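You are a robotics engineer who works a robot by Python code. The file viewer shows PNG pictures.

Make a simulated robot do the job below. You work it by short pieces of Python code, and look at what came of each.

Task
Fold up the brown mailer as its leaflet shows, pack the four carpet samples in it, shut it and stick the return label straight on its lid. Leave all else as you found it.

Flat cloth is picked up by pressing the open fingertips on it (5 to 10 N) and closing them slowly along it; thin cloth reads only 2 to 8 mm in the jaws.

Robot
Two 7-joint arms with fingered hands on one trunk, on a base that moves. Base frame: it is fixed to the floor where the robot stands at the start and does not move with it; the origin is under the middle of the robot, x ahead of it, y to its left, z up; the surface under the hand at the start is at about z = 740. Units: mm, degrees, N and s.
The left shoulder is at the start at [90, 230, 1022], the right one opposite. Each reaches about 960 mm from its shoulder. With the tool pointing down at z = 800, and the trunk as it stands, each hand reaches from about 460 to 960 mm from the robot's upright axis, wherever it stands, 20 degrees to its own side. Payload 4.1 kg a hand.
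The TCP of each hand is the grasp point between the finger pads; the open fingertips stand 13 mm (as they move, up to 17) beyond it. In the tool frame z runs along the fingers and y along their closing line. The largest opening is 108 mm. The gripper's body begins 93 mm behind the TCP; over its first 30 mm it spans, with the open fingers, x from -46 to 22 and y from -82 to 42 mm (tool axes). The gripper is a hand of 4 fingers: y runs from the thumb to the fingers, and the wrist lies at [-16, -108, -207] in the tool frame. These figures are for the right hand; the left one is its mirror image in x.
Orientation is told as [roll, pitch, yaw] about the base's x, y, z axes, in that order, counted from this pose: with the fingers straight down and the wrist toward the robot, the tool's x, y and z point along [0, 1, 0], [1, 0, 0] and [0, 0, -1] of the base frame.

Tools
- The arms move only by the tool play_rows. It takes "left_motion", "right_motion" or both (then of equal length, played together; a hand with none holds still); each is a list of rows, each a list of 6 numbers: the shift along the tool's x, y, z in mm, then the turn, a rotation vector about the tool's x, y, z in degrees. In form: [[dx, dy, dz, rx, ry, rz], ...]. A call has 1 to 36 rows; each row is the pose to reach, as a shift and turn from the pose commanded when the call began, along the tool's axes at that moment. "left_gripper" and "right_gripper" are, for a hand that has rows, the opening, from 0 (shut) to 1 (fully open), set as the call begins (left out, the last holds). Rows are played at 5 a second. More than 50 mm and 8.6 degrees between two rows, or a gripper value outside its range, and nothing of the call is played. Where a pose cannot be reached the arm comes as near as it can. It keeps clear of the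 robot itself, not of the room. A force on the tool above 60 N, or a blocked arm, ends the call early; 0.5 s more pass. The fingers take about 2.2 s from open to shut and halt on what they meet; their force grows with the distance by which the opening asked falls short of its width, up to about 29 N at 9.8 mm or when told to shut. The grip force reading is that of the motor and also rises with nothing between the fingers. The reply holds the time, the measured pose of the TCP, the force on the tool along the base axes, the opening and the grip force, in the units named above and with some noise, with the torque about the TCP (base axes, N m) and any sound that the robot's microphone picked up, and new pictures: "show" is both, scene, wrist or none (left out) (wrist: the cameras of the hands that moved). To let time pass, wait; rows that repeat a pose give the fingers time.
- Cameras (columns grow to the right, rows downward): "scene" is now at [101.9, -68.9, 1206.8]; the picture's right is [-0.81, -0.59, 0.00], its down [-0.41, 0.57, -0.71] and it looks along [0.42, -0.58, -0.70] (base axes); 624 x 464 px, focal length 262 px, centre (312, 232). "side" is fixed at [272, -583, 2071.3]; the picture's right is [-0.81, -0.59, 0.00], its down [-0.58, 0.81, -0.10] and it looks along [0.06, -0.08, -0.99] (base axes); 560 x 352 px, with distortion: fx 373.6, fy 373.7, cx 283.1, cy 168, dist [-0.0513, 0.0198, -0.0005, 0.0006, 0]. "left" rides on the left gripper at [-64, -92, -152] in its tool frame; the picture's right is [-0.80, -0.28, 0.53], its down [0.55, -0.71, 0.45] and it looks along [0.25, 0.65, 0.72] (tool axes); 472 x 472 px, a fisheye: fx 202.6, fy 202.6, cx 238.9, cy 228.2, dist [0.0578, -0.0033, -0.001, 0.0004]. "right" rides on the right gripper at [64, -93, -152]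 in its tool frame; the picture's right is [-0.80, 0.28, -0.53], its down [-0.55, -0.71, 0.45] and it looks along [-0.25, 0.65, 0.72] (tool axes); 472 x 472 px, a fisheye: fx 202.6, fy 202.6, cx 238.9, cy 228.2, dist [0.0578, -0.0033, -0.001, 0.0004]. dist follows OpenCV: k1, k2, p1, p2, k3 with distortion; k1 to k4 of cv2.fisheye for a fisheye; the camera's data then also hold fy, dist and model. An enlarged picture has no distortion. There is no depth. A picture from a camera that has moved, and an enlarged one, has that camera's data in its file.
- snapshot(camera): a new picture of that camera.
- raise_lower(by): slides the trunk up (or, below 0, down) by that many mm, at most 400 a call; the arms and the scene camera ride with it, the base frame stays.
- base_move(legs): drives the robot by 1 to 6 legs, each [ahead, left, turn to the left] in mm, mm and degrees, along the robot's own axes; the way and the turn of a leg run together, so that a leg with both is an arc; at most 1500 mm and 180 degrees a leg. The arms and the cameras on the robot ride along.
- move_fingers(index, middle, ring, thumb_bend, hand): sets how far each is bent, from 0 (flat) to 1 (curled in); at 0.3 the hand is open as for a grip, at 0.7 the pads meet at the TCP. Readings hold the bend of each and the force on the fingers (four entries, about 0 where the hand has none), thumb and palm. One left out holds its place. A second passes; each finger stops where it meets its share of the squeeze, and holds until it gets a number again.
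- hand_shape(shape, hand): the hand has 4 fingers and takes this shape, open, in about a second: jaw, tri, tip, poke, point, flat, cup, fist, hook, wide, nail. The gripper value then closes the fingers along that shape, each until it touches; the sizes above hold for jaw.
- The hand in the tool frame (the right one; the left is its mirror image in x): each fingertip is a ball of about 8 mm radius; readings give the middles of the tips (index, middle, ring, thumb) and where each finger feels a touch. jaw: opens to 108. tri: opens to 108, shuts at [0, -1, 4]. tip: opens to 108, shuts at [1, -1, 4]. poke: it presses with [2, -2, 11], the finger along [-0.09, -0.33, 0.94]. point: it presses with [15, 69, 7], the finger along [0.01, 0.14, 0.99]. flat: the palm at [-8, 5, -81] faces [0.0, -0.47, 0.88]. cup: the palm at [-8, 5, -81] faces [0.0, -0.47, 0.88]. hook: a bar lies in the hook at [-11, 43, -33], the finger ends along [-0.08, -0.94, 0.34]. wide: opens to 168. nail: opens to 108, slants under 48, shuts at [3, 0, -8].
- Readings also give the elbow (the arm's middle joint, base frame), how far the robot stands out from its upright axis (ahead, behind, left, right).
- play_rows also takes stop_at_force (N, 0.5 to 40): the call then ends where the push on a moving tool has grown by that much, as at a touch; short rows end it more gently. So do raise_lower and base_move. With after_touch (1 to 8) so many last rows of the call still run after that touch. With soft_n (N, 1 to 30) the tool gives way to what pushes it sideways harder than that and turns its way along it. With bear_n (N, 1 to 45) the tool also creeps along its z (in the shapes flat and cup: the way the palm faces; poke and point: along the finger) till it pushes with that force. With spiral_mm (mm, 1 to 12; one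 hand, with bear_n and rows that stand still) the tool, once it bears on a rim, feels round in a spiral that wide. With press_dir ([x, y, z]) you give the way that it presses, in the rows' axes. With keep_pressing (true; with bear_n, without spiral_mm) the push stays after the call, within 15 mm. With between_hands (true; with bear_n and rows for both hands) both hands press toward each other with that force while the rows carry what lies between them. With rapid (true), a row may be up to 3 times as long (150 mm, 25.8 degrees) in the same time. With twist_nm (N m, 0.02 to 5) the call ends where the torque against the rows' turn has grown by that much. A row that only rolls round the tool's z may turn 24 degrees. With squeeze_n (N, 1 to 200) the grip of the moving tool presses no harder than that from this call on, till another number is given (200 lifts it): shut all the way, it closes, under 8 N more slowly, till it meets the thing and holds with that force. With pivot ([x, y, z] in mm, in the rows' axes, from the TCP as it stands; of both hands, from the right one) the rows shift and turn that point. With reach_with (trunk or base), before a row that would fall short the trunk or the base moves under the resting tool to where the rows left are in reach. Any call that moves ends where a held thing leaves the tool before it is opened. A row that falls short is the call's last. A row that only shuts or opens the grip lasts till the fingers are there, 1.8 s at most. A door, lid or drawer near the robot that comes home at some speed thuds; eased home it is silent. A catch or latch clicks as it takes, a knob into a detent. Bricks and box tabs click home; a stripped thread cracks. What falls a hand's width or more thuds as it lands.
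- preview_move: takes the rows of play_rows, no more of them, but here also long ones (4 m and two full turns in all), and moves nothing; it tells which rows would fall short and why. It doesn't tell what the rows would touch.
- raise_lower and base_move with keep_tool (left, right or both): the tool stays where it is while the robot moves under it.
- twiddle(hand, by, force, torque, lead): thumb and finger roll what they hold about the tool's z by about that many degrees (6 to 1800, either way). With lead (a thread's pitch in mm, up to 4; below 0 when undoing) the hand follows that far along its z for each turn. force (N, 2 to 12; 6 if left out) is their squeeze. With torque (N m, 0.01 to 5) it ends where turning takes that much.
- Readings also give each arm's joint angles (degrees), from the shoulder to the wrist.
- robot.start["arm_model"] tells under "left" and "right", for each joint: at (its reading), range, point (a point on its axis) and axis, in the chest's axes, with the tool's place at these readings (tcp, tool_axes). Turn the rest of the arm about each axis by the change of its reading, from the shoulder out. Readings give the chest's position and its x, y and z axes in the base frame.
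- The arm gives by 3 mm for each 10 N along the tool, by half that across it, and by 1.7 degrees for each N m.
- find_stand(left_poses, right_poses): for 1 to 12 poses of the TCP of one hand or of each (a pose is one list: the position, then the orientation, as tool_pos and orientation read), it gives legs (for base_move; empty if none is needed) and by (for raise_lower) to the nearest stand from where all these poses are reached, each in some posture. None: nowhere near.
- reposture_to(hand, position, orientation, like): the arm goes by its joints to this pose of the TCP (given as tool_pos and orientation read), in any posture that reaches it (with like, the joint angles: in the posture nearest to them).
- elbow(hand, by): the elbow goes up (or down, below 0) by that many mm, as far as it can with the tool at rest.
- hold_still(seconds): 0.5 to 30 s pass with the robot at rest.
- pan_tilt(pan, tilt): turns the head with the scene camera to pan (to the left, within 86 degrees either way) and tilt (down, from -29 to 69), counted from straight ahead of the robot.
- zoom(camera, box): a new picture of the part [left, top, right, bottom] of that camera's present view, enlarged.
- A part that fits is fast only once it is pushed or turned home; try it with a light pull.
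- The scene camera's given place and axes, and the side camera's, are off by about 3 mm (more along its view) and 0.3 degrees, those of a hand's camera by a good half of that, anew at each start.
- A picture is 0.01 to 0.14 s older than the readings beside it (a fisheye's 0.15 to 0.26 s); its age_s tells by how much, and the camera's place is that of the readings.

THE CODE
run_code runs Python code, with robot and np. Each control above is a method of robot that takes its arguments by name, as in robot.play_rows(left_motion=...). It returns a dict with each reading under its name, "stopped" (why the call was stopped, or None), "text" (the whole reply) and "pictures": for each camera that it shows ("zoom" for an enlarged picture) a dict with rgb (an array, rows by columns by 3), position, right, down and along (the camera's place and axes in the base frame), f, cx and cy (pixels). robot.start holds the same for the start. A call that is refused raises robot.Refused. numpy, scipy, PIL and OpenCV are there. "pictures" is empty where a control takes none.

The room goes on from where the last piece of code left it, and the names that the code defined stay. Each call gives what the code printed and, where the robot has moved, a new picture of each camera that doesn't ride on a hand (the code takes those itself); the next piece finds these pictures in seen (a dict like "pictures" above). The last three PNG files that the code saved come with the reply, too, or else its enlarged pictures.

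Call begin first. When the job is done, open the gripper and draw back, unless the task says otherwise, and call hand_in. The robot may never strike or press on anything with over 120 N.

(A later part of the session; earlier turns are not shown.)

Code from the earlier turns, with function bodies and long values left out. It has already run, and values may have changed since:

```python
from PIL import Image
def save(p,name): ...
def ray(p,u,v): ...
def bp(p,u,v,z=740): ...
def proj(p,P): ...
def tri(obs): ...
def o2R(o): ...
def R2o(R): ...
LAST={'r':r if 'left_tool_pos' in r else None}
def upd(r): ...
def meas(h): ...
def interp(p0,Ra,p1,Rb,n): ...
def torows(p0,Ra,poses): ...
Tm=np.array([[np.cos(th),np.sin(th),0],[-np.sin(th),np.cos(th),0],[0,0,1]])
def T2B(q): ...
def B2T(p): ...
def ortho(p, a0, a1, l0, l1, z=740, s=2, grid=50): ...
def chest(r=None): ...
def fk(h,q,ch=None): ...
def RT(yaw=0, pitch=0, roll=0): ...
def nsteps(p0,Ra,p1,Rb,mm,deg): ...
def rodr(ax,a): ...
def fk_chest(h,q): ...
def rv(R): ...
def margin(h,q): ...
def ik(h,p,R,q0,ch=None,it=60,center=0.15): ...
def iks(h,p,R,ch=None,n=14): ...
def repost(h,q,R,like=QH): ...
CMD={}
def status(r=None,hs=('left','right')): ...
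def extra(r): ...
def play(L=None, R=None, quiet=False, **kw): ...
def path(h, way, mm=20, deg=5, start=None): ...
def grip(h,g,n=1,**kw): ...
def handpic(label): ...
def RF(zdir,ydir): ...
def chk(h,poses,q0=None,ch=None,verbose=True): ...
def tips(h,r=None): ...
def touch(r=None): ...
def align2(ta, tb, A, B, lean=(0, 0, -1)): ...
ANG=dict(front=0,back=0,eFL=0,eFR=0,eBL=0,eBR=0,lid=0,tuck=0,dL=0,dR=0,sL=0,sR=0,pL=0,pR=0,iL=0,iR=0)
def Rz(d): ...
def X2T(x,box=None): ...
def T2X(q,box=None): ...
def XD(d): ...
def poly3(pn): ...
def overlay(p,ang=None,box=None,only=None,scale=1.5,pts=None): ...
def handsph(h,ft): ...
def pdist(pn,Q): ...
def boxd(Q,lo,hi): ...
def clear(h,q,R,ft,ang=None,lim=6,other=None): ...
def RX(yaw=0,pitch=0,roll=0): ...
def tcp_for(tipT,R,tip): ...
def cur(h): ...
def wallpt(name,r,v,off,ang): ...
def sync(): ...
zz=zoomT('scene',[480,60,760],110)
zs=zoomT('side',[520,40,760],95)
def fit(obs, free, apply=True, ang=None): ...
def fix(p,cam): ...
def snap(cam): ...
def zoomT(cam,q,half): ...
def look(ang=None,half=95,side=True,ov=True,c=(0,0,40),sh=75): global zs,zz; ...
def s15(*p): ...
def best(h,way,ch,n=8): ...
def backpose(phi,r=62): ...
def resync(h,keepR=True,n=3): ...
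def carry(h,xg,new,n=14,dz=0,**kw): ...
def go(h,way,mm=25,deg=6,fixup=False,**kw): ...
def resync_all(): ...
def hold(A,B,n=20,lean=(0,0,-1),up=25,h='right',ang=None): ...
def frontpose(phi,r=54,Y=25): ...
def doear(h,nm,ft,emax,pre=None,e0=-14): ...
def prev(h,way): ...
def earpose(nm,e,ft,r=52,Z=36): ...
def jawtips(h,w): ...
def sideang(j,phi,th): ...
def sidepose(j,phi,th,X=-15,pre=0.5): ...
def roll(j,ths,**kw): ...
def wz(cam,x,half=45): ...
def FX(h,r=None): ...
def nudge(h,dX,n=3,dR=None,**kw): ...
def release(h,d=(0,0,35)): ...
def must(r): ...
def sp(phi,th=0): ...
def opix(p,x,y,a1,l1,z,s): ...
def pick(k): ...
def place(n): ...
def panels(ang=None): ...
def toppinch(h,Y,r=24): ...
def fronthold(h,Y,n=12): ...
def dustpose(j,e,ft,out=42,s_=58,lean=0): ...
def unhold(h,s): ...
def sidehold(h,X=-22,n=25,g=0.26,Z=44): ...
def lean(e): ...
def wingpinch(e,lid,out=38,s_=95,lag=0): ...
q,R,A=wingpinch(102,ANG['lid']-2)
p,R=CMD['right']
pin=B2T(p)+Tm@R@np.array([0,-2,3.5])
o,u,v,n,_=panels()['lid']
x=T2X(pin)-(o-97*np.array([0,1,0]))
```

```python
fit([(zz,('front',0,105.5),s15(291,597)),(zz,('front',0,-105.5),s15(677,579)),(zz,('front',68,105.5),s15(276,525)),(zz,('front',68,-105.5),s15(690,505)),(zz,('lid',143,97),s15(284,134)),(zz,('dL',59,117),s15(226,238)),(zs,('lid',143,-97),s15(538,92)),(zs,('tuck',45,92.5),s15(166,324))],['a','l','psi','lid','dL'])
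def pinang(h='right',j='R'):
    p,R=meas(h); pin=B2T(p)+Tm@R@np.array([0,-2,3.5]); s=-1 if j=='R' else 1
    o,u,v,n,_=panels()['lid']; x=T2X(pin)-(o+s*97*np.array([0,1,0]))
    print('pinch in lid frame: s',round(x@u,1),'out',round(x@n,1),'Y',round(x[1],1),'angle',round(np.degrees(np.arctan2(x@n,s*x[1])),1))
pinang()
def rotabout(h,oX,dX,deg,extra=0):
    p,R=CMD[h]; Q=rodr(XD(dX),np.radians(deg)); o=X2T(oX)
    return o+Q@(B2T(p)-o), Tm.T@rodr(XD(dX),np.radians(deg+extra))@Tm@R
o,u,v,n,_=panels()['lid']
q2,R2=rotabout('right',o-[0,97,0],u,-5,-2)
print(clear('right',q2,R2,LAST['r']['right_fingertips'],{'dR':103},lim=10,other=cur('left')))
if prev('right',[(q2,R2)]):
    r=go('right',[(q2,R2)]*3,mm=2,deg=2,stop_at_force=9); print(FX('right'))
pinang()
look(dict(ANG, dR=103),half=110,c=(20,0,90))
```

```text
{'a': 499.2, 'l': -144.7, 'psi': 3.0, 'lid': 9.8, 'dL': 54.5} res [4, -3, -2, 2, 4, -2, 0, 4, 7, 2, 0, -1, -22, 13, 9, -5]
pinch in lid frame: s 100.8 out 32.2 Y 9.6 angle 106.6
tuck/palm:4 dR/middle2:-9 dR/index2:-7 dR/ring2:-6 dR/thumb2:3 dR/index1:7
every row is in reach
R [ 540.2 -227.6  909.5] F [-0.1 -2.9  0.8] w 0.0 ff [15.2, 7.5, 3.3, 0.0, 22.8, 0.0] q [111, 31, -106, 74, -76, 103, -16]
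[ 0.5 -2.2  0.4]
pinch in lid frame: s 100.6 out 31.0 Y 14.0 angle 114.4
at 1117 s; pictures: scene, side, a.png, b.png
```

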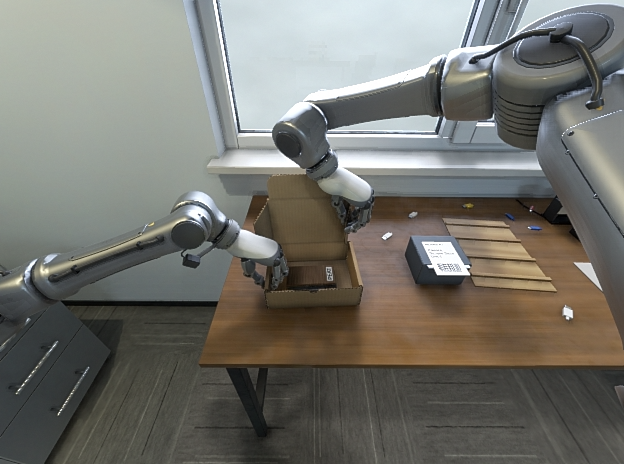

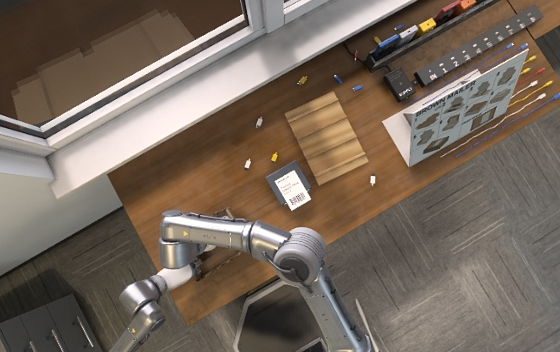

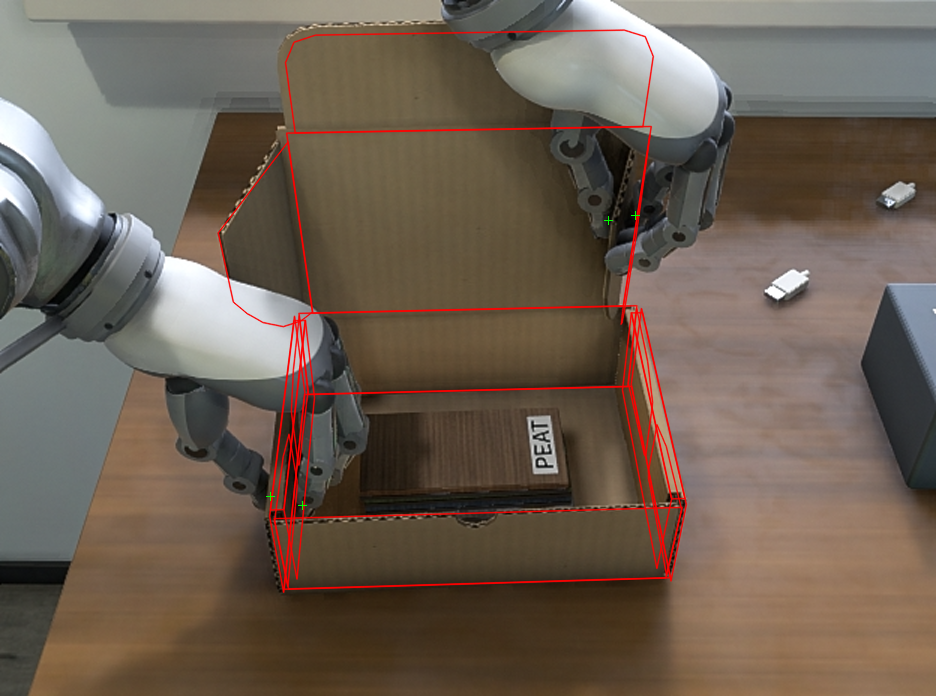

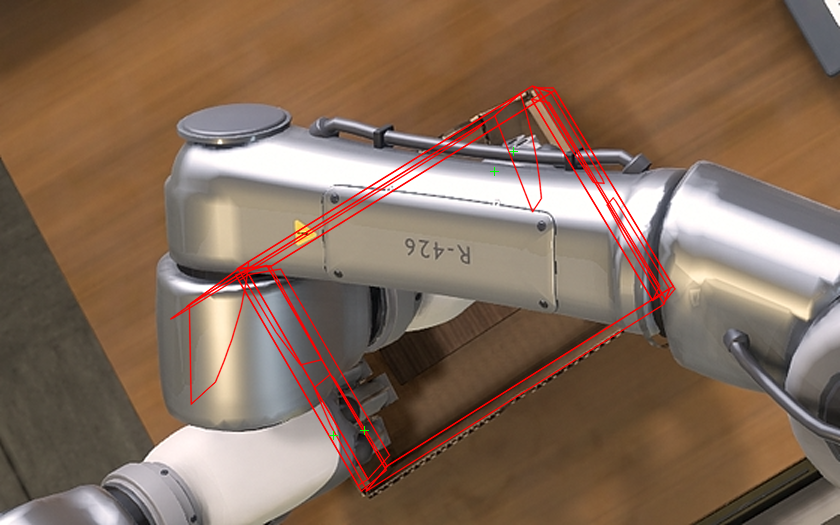

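```python
ANG['lid']=7.5
o,u,v,n,_=panels()['lid']
way=[rotabout('right',o-[0,97,0],u,d,0) for d in (11,22,33)]
assert prev('right',way)
r=go('right',way,mm=3,deg=3,stop_at_force=9); print(FX('right')); pinang()
grip('right',0.2,4)
p,R=CMD['right']; q=B2T(p)
way=[(q+XD([-8,-3,60]),R),(q+XD([-25,-15,130]),R)]
for w in way: print(clear('right',*w,LAST['r']['right_fingertips'],{'dR':73},lim=10))
assert prev('right',way)
r=go('right',way,mm=10,stop_at_force=6)
look(dict(ANG, dR=73),half=110,c=(20,0,90))
```

```text
every row is in reach
R [ 541.2 -249.5  909.4] F [ 0.4 -0.6  0.6] w 0.0 ff [15.2, 6.8, 3.0, 0.1, 22.8, 0.0] q [114, 39, -106, 90, -90, 92, -36]
[ 0.4 -0.6  0.6]
pinch in lid frame: s 99.2 out 36.3 Y -7.8 angle 77.9
R [ 542.2 -251.7  909.3] F [-0.2  1.   0.6] w 22.1 ff [0.1, 0.0, 0.0, 0.0, 0.1, 0.0] q [114, 39, -106, 91, -90, 92, -37]


every row is in reach
R [ 516.5 -268.2 1039.2] F [-0.1  0.5 -0.1] w 22.1 ff [0.0, 0.0, 0.0, 0.0, 0.0, 0.1] q [124, 47, -103, 92, -84, 100, -45]
at 1129 s; pictures: scene, side, a.png, b.png
```

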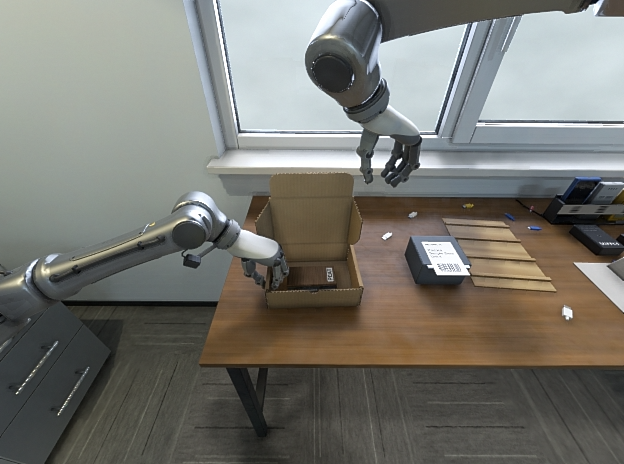

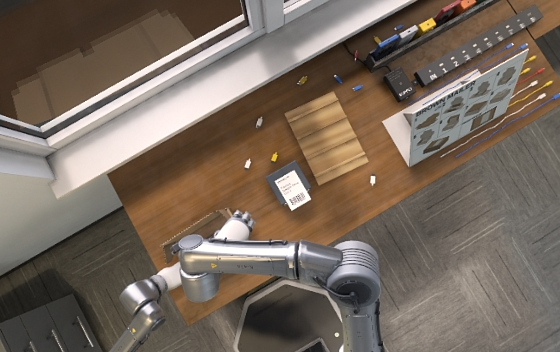

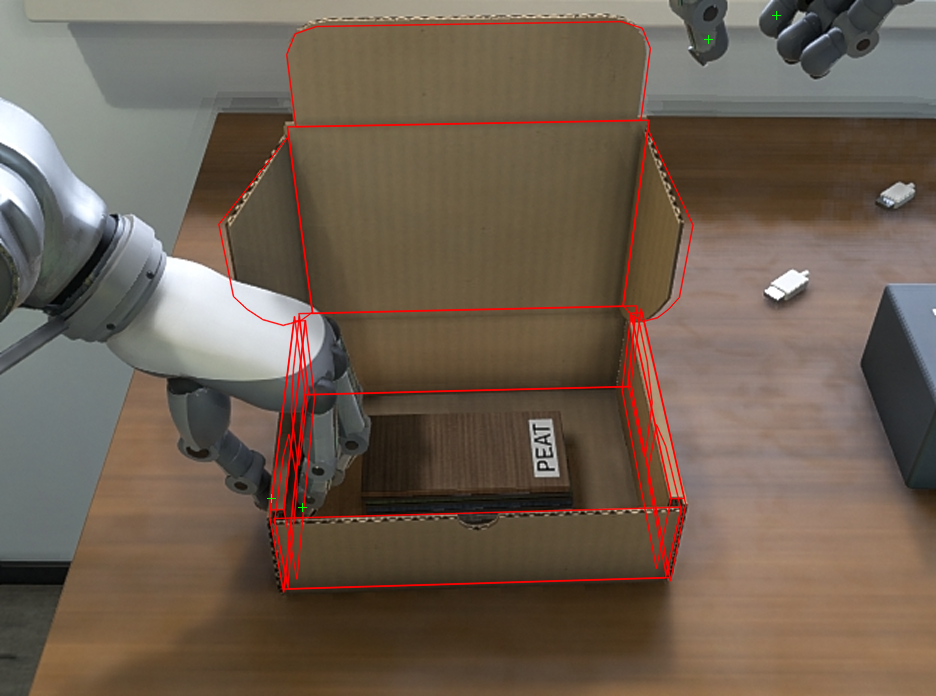

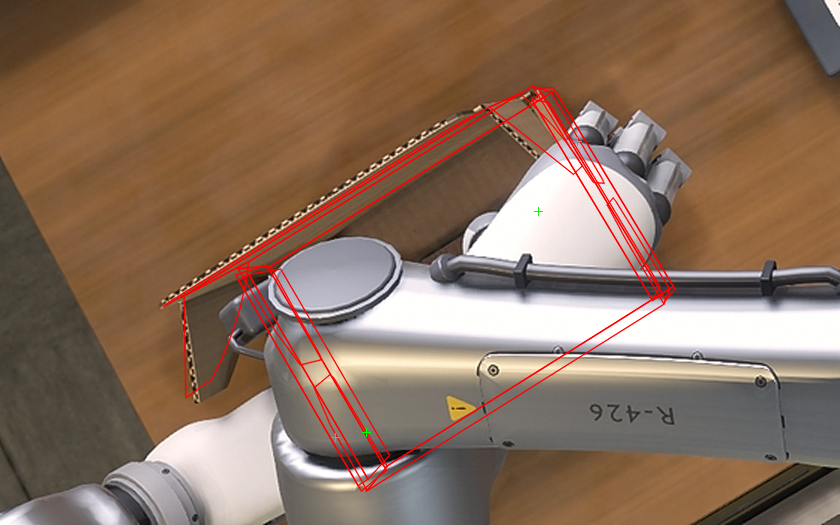

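```python
fit([(zz,('front',0,105.5),s15(283,590)),(zz,('front',0,-105.5),s15(670,577)),(zz,('front',68,105.5),s15(269,520)),(zz,('front',68,-105.5),s15(684,506)),(zz,('lid',143,97),s15(286,124)),(zz,('lid',143,-97),s15(648,119)),(zz,('dL',59,117),s15(225,224)),(zz,('dR',59,117),s15(681,222)),(zs,('dL',59,117),s15(197,401)),(zs,('tuck',45,92.5),s15(161,303)),(zs,('lid',143,-97),s15(481,107)),(zz,('tuck',61,0),s15(469,17))],['a','l','psi','lid','dL','dR','tuck'])
def tuckpose(t,lid,r=30,Y=0,lead=None,yaw=0):
    A={'tuck':t,'lid':lid}
    if lead is None: lead=np.interp(t,[0,5,45,100],[0,22,20,-3])
    R=RX(0,-(t+lid+ANG['back']-90+lead))
    R=Tm.T@rodr(XD(panels(A)['tuck'][3]),np.radians(yaw))@Tm@R
    return tcp_for(wallpt('tuck',r,Y,0,A),R,[0,-1,3.5]),R,A
L0=ANG['lid']
for yaw in (0,25,-25):
    way=[tuckpose(t,L0,yaw=yaw)[:2] for t in (0,5,25,45,65,85,100)]
    way=[(way[0][0]+[0,0,50],way[0][1])]+way
    print(yaw)
    for b in best('right',way,None,n=10)[:4]: print('  ',b)
print(LAST['r']['chest position'])
for t in (0,5,25,45,65,85,100):
    q,R,A=tuckpose(t,L0); print(t,q,clear('right',q,R,jawtips('right',1),A,lim=8,other=cur('left')))
```

```text
{'a': 498.0, 'l': -144.4, 'psi': 3.3, 'lid': 6.5, 'dL': 60.4, 'dR': 78.5, 'tuck': -1.5} res [3, 1, -3, 1, 3, 1, -2, 1, 0, 1, -1, -1, 1, 2, 0, 1, -1, -2, -2, 0, 2, -1, -1, 2]
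0
   (15, [103, 46, -77, 111, 69, -83, 88], [37, 24, -61, 95, -96, -73, 109], 785)
25
-25
   (16, [78, 47, -51, 117, 60, -79, 89], [37, 37, -57, 98, -106, -53, 139], 762)
[-131.9, -100.0, 1056.5]
0 [ 569.9 -140.2  985.5] tuck/thumb2:-2 tuck/index2:0 tuck/ring2:0 tuck/middle2:1
5 [ 565.6 -140.4  985.3] tuck/thumb2:-2 tuck/middle2:-2 tuck/ring2:-2 tuck/index2:-1 tuck/middle1:4 tuck/index1:4
25 [ 554.5 -141.1  981.7] tuck/thumb2:-2 tuck/ring2:-2 tuck/middle2:-1 tuck/index2:-1 tuck/middle1:4 tuck/index1:4
45 [ 545.4 -141.6  974.5] tuck/thumb2:-2 tuck/ring2:-2 tuck/middle2:-1 tuck/index2:-1 tuck/middle1:4 tuck/index1:5
65 [ 539.4 -141.9  965.1] tuck/thumb2:-2 tuck/ring2:-1 tuck/index2:0 tuck/middle2:1 tuck/middle1:8
85 [ 536.9 -142.1  954.2] tuck/thumb2:-2 tuck/index2:0 tuck/ring2:0 tuck/middle2:1
100 [ 537.5 -142.1  945.9] front/cam:1 front/wrist:6 tuck/thumb2:-2 tuck/index2:0 tuck/ring2:0 tuck/middle2:1
at 1129 s; pictures: none, as the robot has not moved
```

```python
def tway(yaw=0,Y=0,ts=(0,5,25,45,65,85,100)):
    out=[]
    for t in ts:
        out.append(tuckpose(t,np.interp(t,[0,30,100],[L0,0,-7]),r=34,Y=Y,lead=np.interp(t,[0,5,35,70,100],[8,26,24,5,-16]),yaw=yaw))
    return out
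for yaw in (0,20,-20,-40,40):
    way=[w[:2] for w in tway(yaw)]
    way=[(way[0][0]+[0,0,50],way[0][1])]+way
    print(yaw)
    for b in best('right',way,None,n=12)[:4]: print('  ',b)
for q,R,A in tway(): print(A,q,clear('right',q,R,jawtips('right',1),A,lim=8,other=cur('left')))
```

```text
0
   (18, [103, 47, -79, 117, 60, -83, 94], [48, 29, -68, 110, -55, -80, 89], 842)
   (0, [115, 47, -88, 95, -106, 70, -103], [123, 7, -134, 114, -159, 113, -19], 1241)
20
   (4, [126, 36, -101, 89, -102, 76, -111], [126, -2, -132, 100, -134, 111, -24], 1231)
   (1, [112, 39, -88, 111, 64, -92, 86], [52, 17, -70, 100, -57, -101, 81], 843)
-20
   (17, [78, 45, -53, 120, 50, -85, 92], [34, 31, -51, 111, -58, -43, 93], 795)
   (3, [62, 13, -21, 116, 25, -112, 61], [28, 24, -43, 111, -57, -35, 83], 756)
-40
   (18, [56, 28, -25, 122, 39, -89, 81], [25, 24, -33, 108, -36, -6, 72], 746)
40
   (1, [67, -18, -18, 84, -43, -114, -4], [39, -7, -44, 81, -87, -90, 69], 770)
{'tuck': 0, 'lid': np.float64(6.533523529178942)} [ 569.2 -140.2  989.6] tuck/thumb2:-2 tuck/ring2:0 tuck/index2:0 tuck/middle2:1
{'tuck': 5, 'lid': np.float64(5.444602940982452)} [ 568.2 -140.3  989.4] tuck/middle2:-4 tuck/ring2:-2 tuck/index2:-2 tuck/thumb2:-2 tuck/index1:6 tuck/middle1:7
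{'tuck': 25, 'lid': np.float64(1.0889205881964896)} [ 569.3 -140.2  986.6] tuck/middle2:-3 tuck/ring2:-2 tuck/thumb2:-2 tuck/index2:-2 tuck/index1:6 tuck/middle1:7
{'tuck': 45, 'lid': np.float64(-1.5)} [ 566.3 -140.4  980.4] tuck/thumb2:-2 tuck/ring2:-1 tuck/index2:-1 tuck/middle2:0 tuck/index1:8
{'tuck': 65, 'lid': np.float64(-3.5)} [ 563.9 -140.5  971.6] tuck/thumb2:-2 tuck/ring2:0 tuck/index2:0 tuck/middle2:1
{'tuck': 85, 'lid': np.float64(-5.5)} [ 564.4 -140.5  960.8] tuck/thumb2:-2 tuck/index2:0 tuck/ring2:0 tuck/middle2:1
{'tuck': 100, 'lid': np.float64(-7.0)} [ 566.9 -140.3  952.1] tuck/thumb2:-2 tuck/index2:-1 tuck/middle2:0 tuck/ring2:1
at 1129 s; pictures: none, as the robot has not moved
```

```python
W=tway(0)
R=CMD['right'][1]
way=[(np.array([490,-330,1080.]),R),(np.array([470,-420,1100.]),RX(-50,-5))]
assert prev('right',way); must(go('right',way))
qa=np.array([480,-400,1100.]); Ra=W[0][1]
for m,qq,pts in iks('right',T2B(qa),Ra,None,10)[:6]: print(round(m),qq.round(),B2T(pts[3]).round())
```

```text
every row is in reach
R [ 470.6 -421.2 1101.8] F [-0.4  1.1  0.3] w 22.1 ff [0.0, 0.1, 0.0, 0.1, 0.0, 0.1] q [130, 75, -102, 108, -94, 97, -82]
29 [  95.   88.  -61.  115.  -97.   75. -129.] [ 170. -703. 1213.]
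11 [ -23.  136.   40.  108.  -78.   47. -134.] [  89. -641. 1326.]
7 [ 81.  86. -47. 137.  74. -82.  71.] [ 182. -711. 1174.]
1 [ 117.  -22.   85.  116.  -68. -102.  -64.] [ 288. -118. 1165.]
at 1132 s; pictures: scene, side
```

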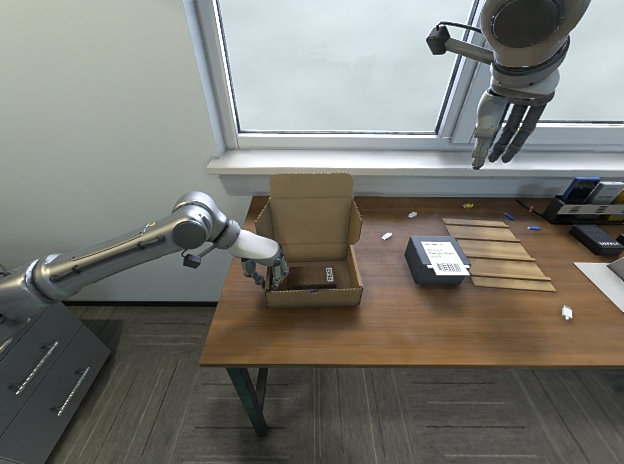

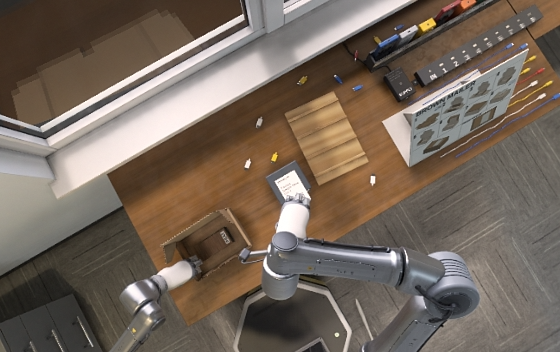

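```python
qa=np.array([580,-380,1090.]); Ra=RX(10,-15)
repost('right',qa,Ra,like=[90,65,-60,120,65,-80,80])
status()
q0,R0_,A0=W[0]
way=[(q0+XD([-15,-80,85]),R0_),(q0+XD([-10,0,55]),R0_)]
assert prev('right',way)
must(go('right',way,right_gripper=0.28,fixup=True))
look(ANG,half=110,c=(50,0,170))
```

```text
ik [ 82.  79. -58. 122.  67. -67.  58.] 0.0
right None [ 580.5 -379.9 1090.6] [82.7, 79.2, -58.0, 123.0, 66.7, -66.7, 58.6] chest 1058.1
L [453.4 -45.9 782.8] F [-1.1  4.8 19.2] w 3.1 ff [18.0, 8.5, 2.8, 0.0, 33.9, 0.0] q [48, 54, -47, 121, 89, -61, -23]
R [ 580.5 -379.9 1090.6] F [-0.9 -0.6 -0.3] w 22.1 ff [0.0, 0.0, 0.0, 0.0, 0.0, 0.0] q [83, 79, -58, 123, 67, -67, 59]
every row is in reach
R [ 561.2 -139.1 1043. ] F [-0.2  0.1 -0.5] w 28.8 ff [0.0, 0.0, 0.0, 0.0, 0.0, 0.1] q [96, 44, -69, 118, 57, -92, 90]
at 1142 s; pictures: scene, side, a.png, b.png
```

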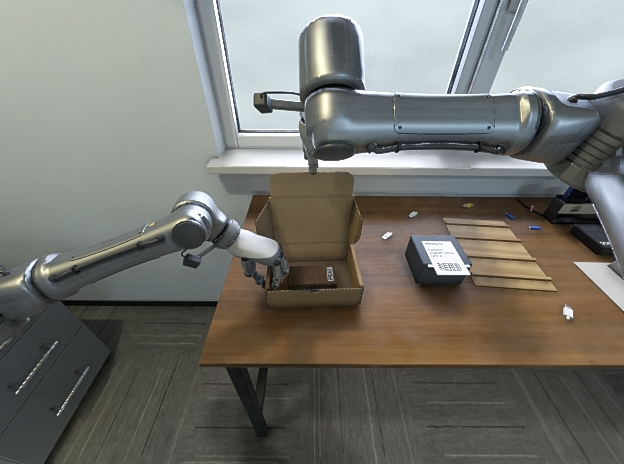

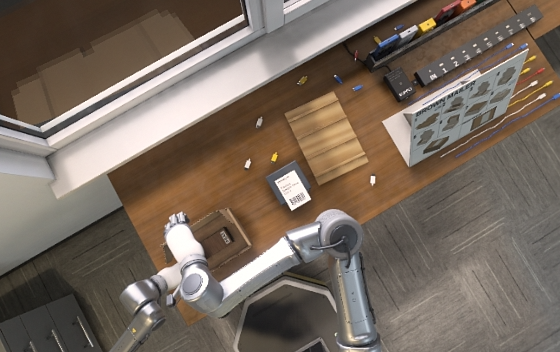

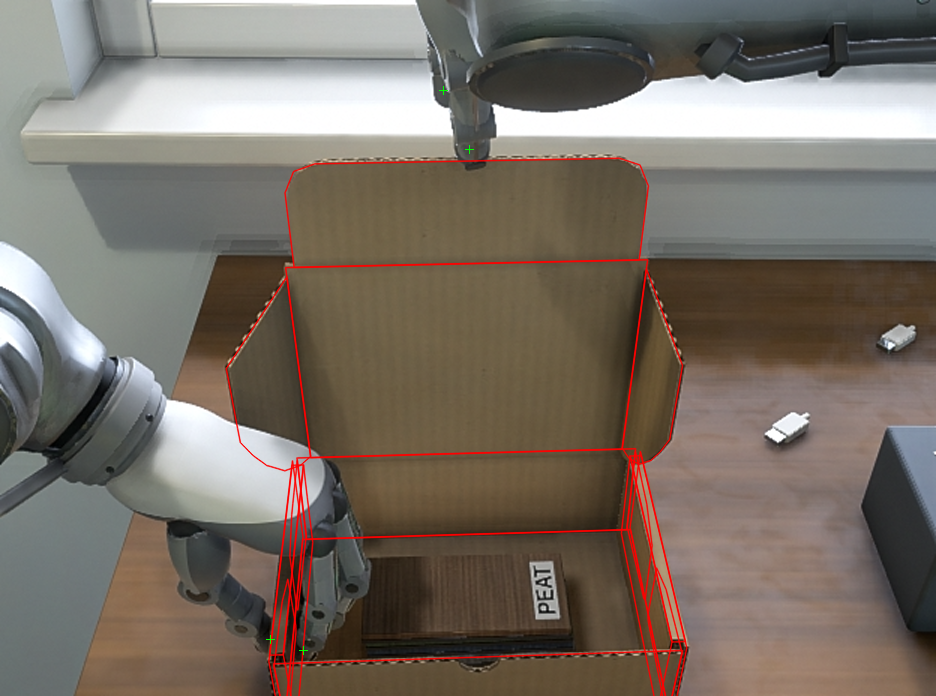

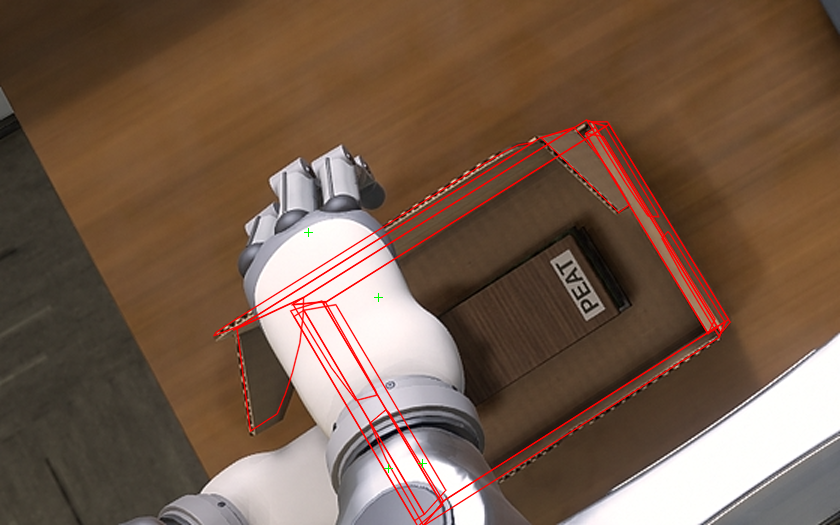

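```python
must(go('right',[(q0+XD([-2,0,35]),R0_),(q0,R0_)],mm=8,stop_at_force=4))
must(grip('right',0.0,5,squeeze_n=25))
W=tway(0,ts=(5,15,25,35,45))
r=go('right',[w[:2] for w in W],mm=3,deg=4,stop_at_force=12); print(FX('right'))
look(W[-1][2],half=110,c=(50,0,170))
save(snap('right')['rgb'],'c.png') if False else Image.fromarray(overlay(snap('left'),W[-1][2],only=['lid','tuck'])).save('c.png')
```

```text
R [ 571.3 -138.9  988.3] F [0.1 0.  0.2] w 28.8 ff [0.0, 0.1, 0.1, 0.1, 0.0, 0.0] q [91, 43, -73, 118, 50, -90, 92]
R [ 571.  -139.2  988.4] F [ 0.3 -0.3  0. ] w 0.0 ff [11.8, 6.3, 4.1, 0.0, 22.4, 0.0] q [91, 43, -73, 118, 51, -89, 92]
R [ 565.7 -138.9  980. ] F [-1.2 -2.8  2.9] w 0.0 ff [16.2, 6.8, 5.5, 0.1, 27.9, 0.0] q [82, 39, -96, 123, -16, -101, 109]
[-1.4 -2.7  2.9]
at 1151 s; pictures: scene, side, a.png, b.png, c.png
```

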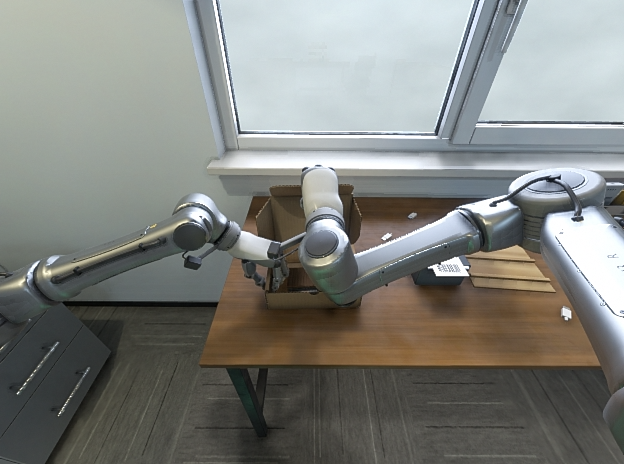

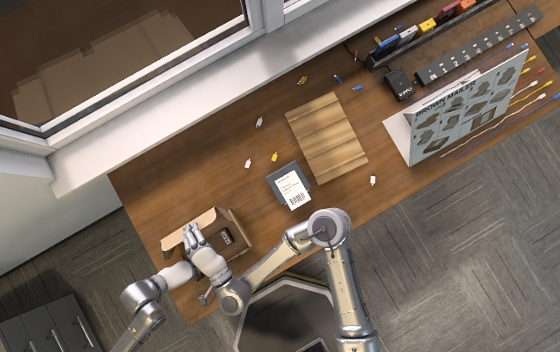

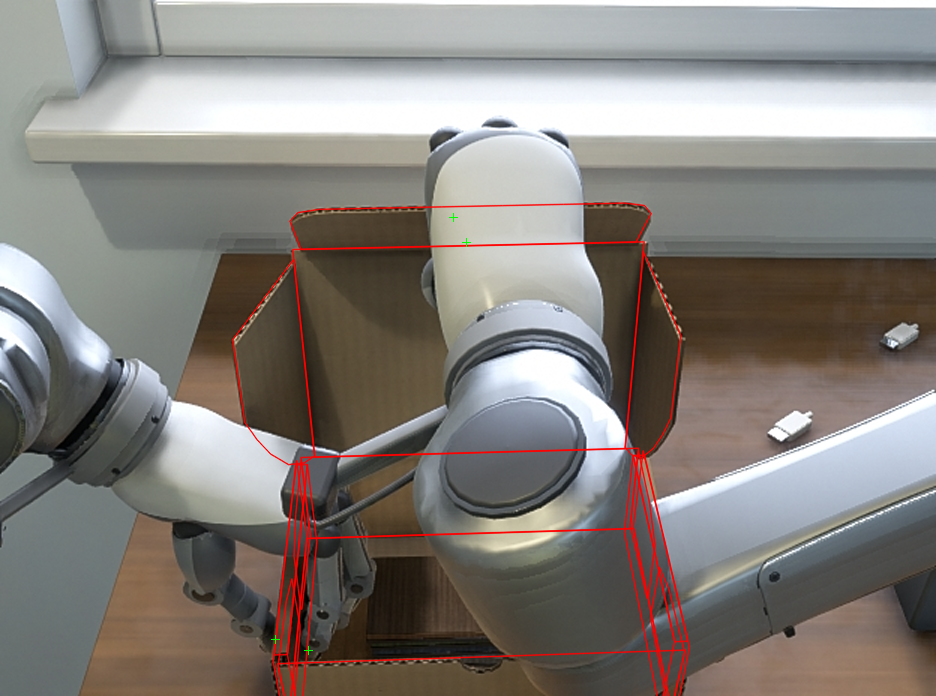

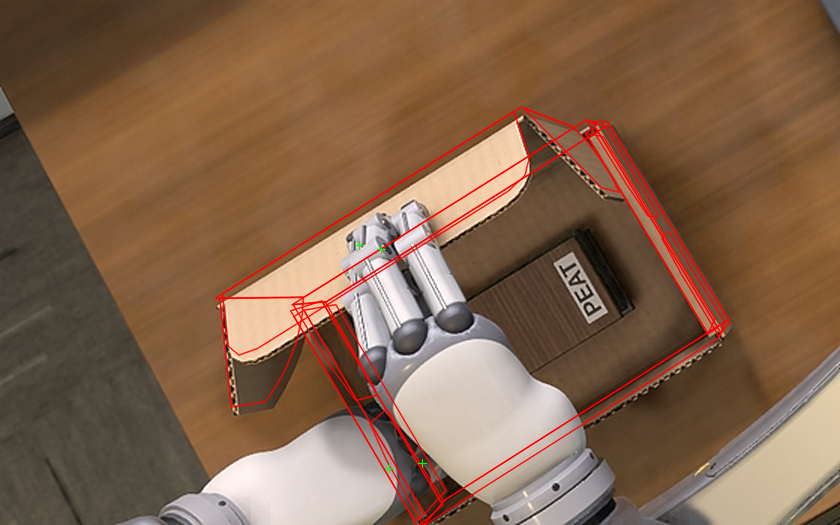

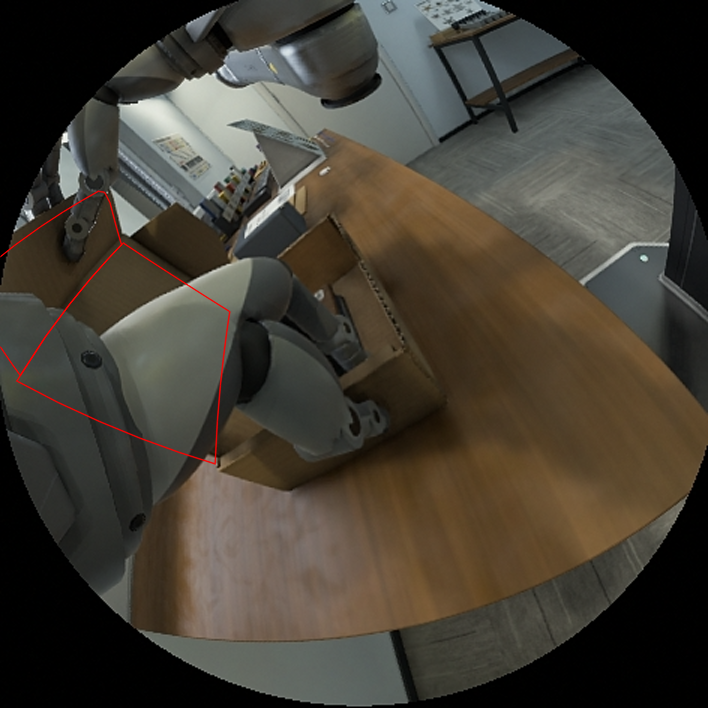

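```python
W=tway(0,ts=(55,65,75,85,96))
assert prev('right',[w[:2] for w in W])
r=go('right',[w[:2] for w in W],mm=3,deg=4,stop_at_force=12); print(FX('right'))
look(W[-1][2],half=110,c=(50,0,170))
zl=snap('left');Image.fromarray(overlay(zl,W[-1][2],only=['lid','tuck'])).save('c.png')
```

```text
every row is in reach
  !! off target right [-0.9  0.2  5.3]
R [ 565.2 -140.2  959.7] F [ 0.3 -3.5 10. ] w 0.0 ff [11.0, 11.4, 4.4, 0.1, 17.4, 0.1] q [75, 35, -99, 114, -37, -103, 110]
[ 0.1 -3.5 10. ]
at 1154 s; pictures: scene, side, a.png, b.png, c.png
```

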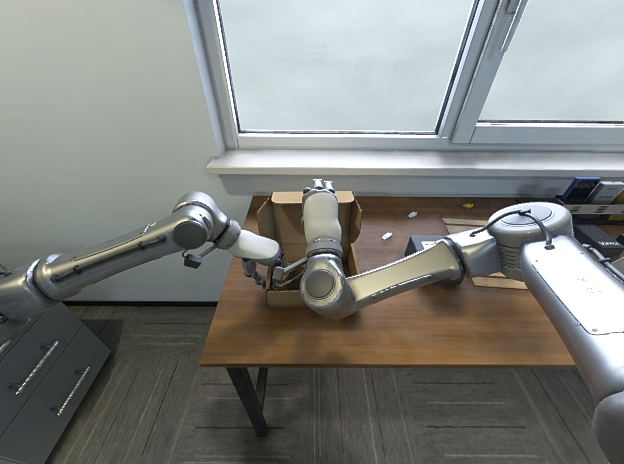

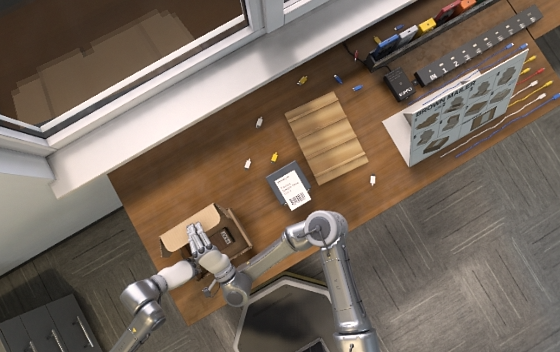

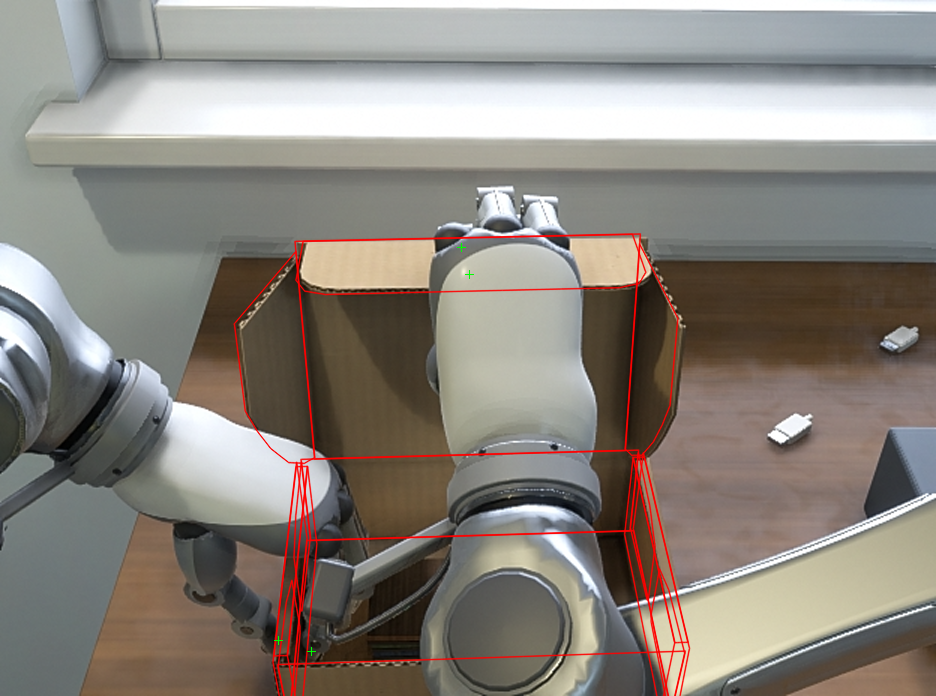

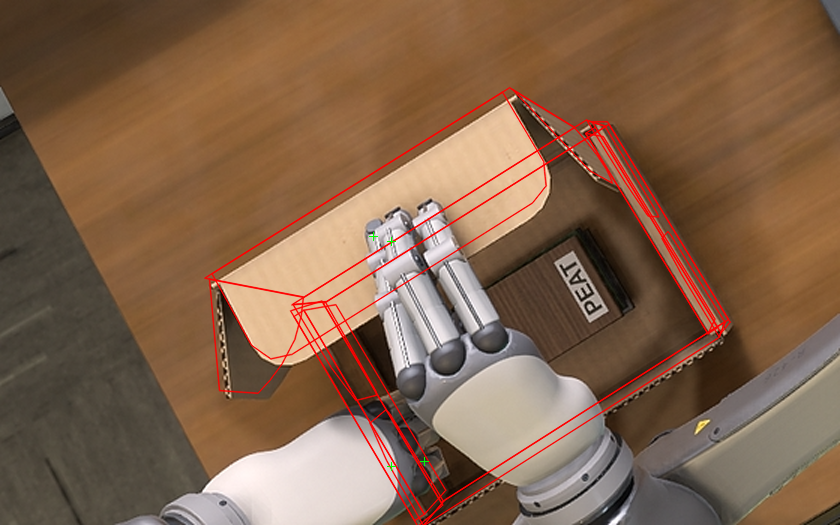

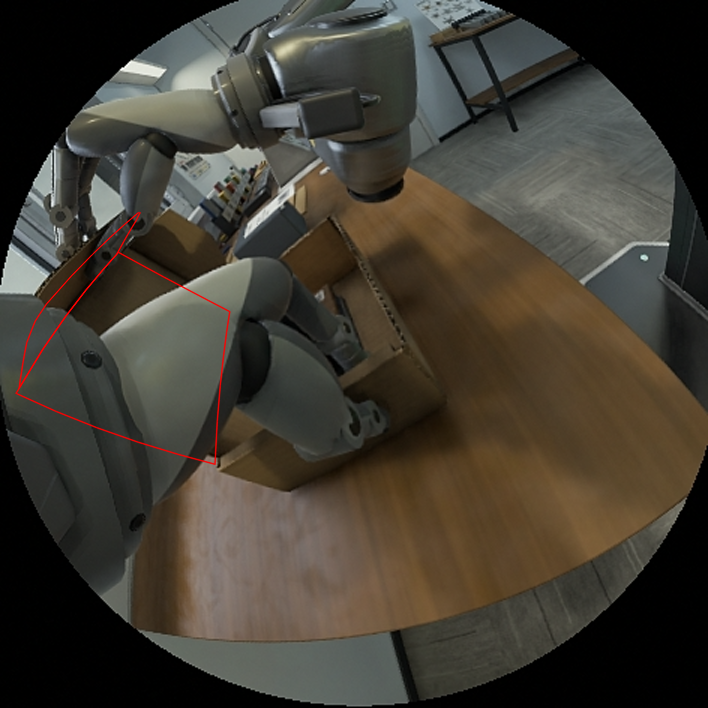

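```python
w=tuckpose(103,-7,r=34,lead=-10)
assert prev('right',[w[:2]])
r=go('right',[w[:2]]*2,mm=2,deg=3,stop_at_force=8); print(FX('right'))
look(dict(tuck=96,lid=-5),half=110,c=(50,0,170))
zl=wz('left',(70,0,200),half=90);Image.fromarray(overlay(zl,dict(tuck=96,lid=-5),only=['lid','tuck','dR'])).save('c.png')
print(T2X(tips('right')))
```

```text
every row is in reach
R [ 565.1 -141.5  951.6] F [-0.6 -6.5  8.8] w 0.0 ff [14.5, 10.9, 2.3, 0.1, 18.9, 0.0] q [68, 33, -95, 106, -52, -100, 109]
[-1.  -6.4  8.8]
[[ 72.7   7.8 213.4]
 [ 71.4 -11.4 215.3]
 [ 65.2 -28.6 215. ]
 [ 67.6   0.1 200.9]]
at 1155 s; pictures: scene, side, a.png, b.png, c.png
```

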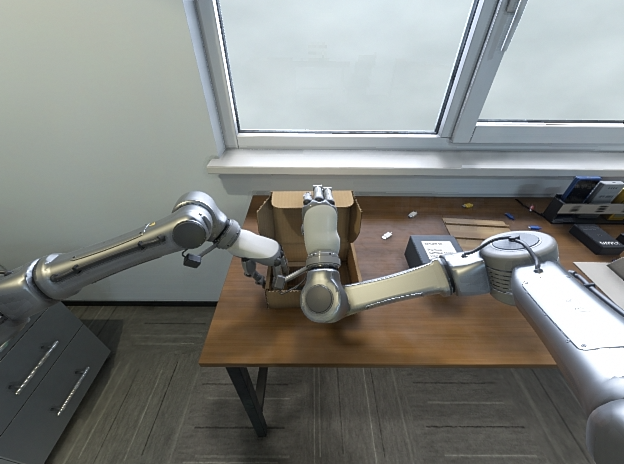

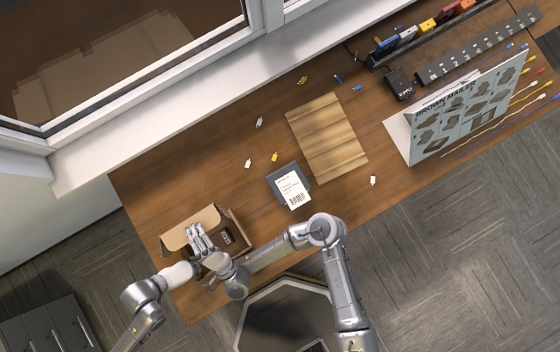

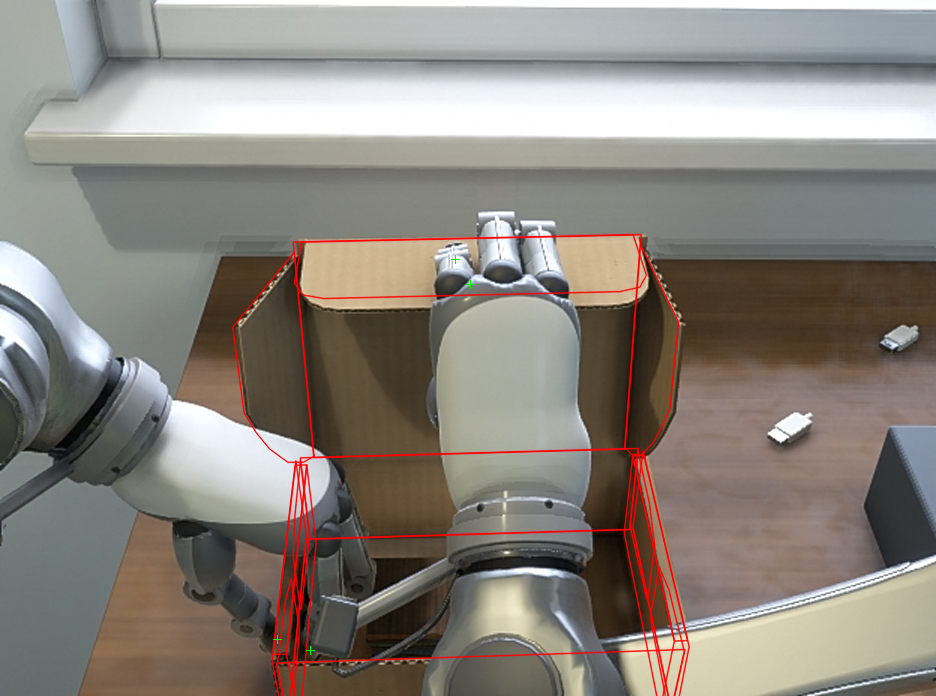

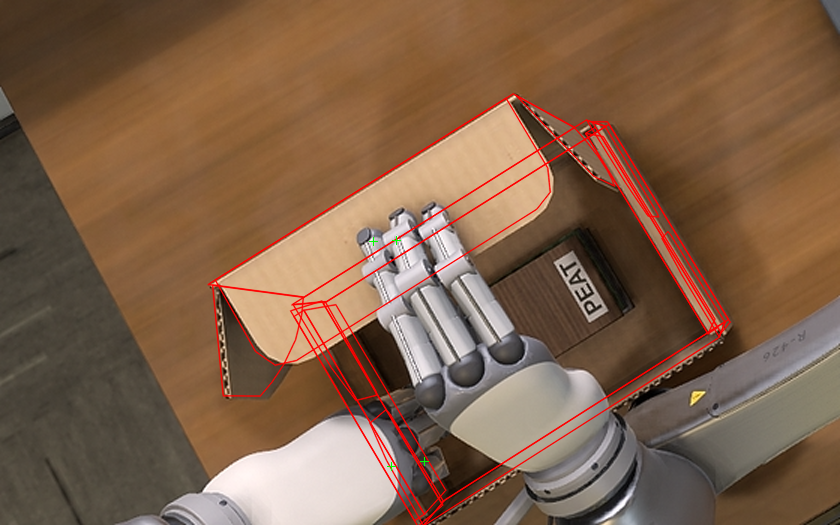

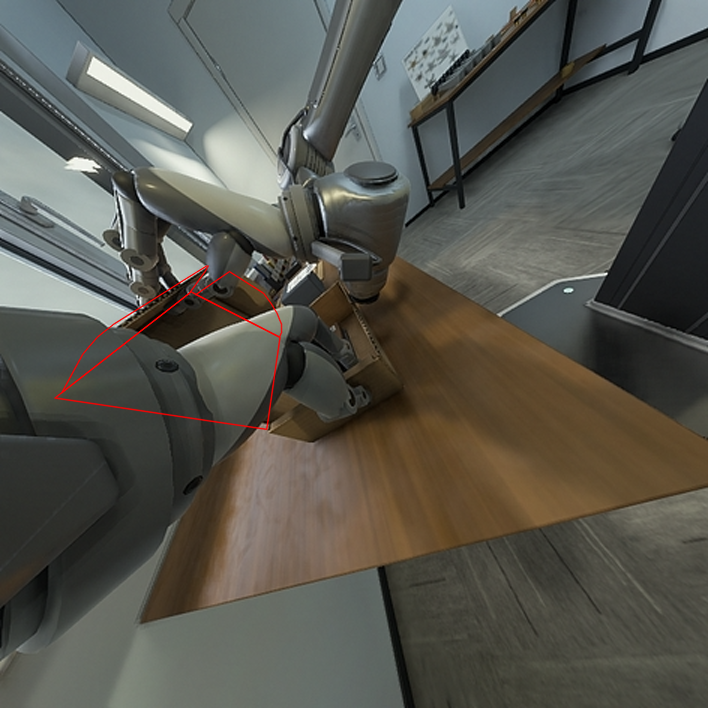

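```python
way=[tuckpose(88,-2,r=34,lead=-4)[:2],tuckpose(72,3,r=34,lead=0)[:2]]
assert prev('right',way)
r=go('right',way,mm=3,deg=4,stop_at_force=10); print(FX('right'))
grip('right',0.25,4)
p,R=CMD['right']; q=B2T(p); zt=(Tm@R)[:,2]
way=[(q-zt*55,R),(q-zt*70+[0,-20,30],R)]
assert prev('right',way)
r=go('right',way,mm=10,stop_at_force=6)
look(dict(tuck=70,lid=4),half=110,c=(50,0,130))
```

```text
every row is in reach
R [ 545.2 -143.1  966.3] F [-0.1 -2.4  2.6] w 0.0 ff [12.7, 8.4, 1.8, 0.0, 19.9, 0.0] q [68, 35, -91, 117, -41, -101, 101]
[-0.2 -2.4  2.6]
R [ 545.4 -143.1  966.8] F [ 0.  -1.4 -0.4] w 28.1 ff [0.1, 0.0, 0.0, 0.0, 0.0, 0.0] q [68, 35, -91, 117, -41, -101, 101]
every row is in reach
R [ 478.1 -164.6 1016.6] F [-0.7  0.7  0.7] w 28.1 ff [0.1, 0.0, 0.0, 0.0, 0.0, 0.0] q [55, 32, -74, 131, -48, -99, 77]
at 1165 s; pictures: scene, side, a.png, b.png
```

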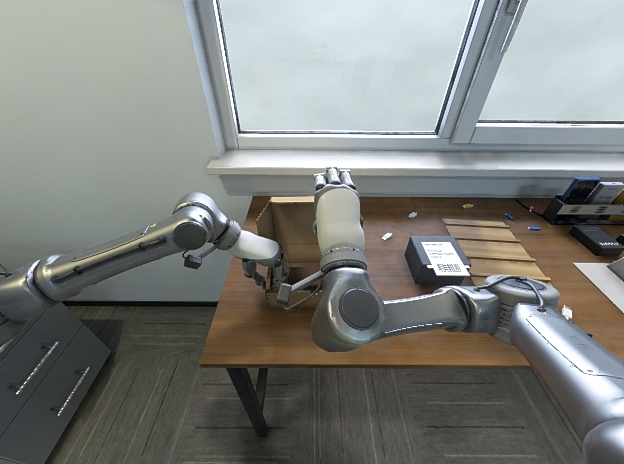

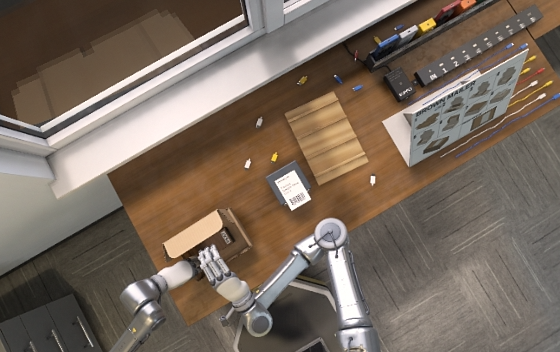

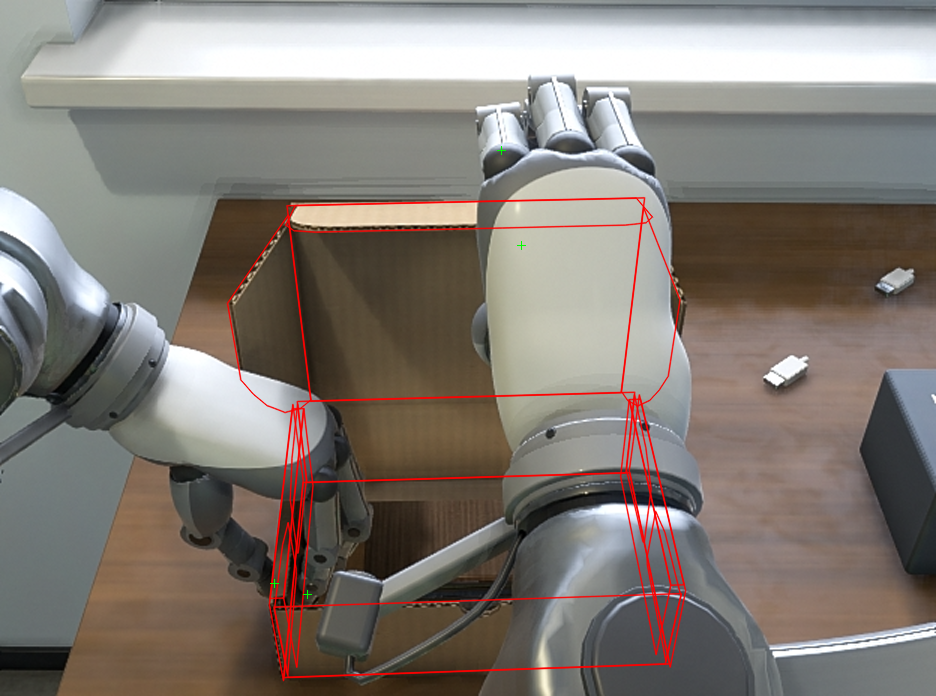

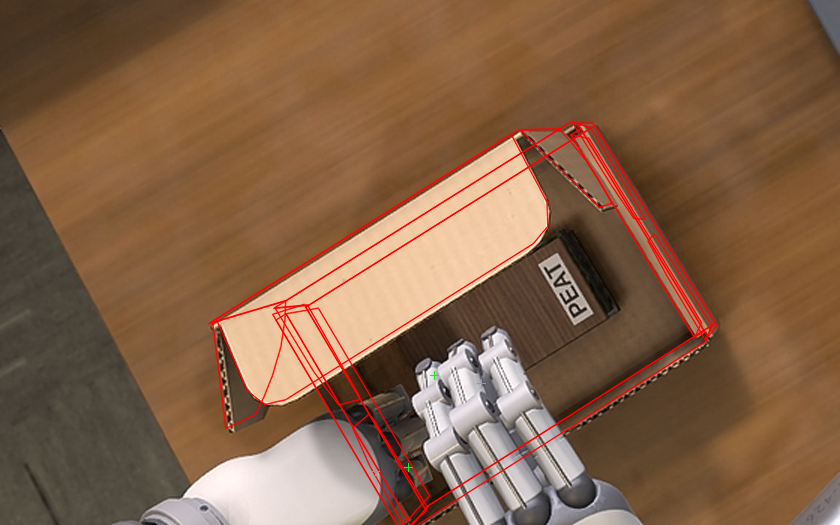

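```python
ANG.update(tuck=68,lid=4.5)
way=[(np.array([520,-300,1020.]),RX(15,-50)),(np.array([540,-400,1000.]),RX(40,-30))]
assert prev('right',way); must(go('right',way))
p,R=meas('left'); q=B2T(p); ft=jawtips('left',28)
way=[(q+XD([-3,0,20]),R),(q+XD([-8,0,55]),R),(q+XD([-35,50,80]),R),(q+XD([-50,110,110]),R)]
for w in [(q,R)]+way: print(clear('left',*w,ft,lim=12))
```

```text
every row is in reach
R [ 540.  -397.7  998.4] F [-0.4 -1.  -0.2] w 28.1 ff [0.0, 0.1, 0.1, 0.0, 0.1, 0.0] q [85, 96, -91, 128, 61, -8, 38]
eFL/thumb2:5 sL/thumb2:3 iL/thumb2:10
eFL/thumb2:5 sL/thumb2:3 pL/thumb2:7 iL/thumb2:10
at 1169 s; pictures: scene, side
```

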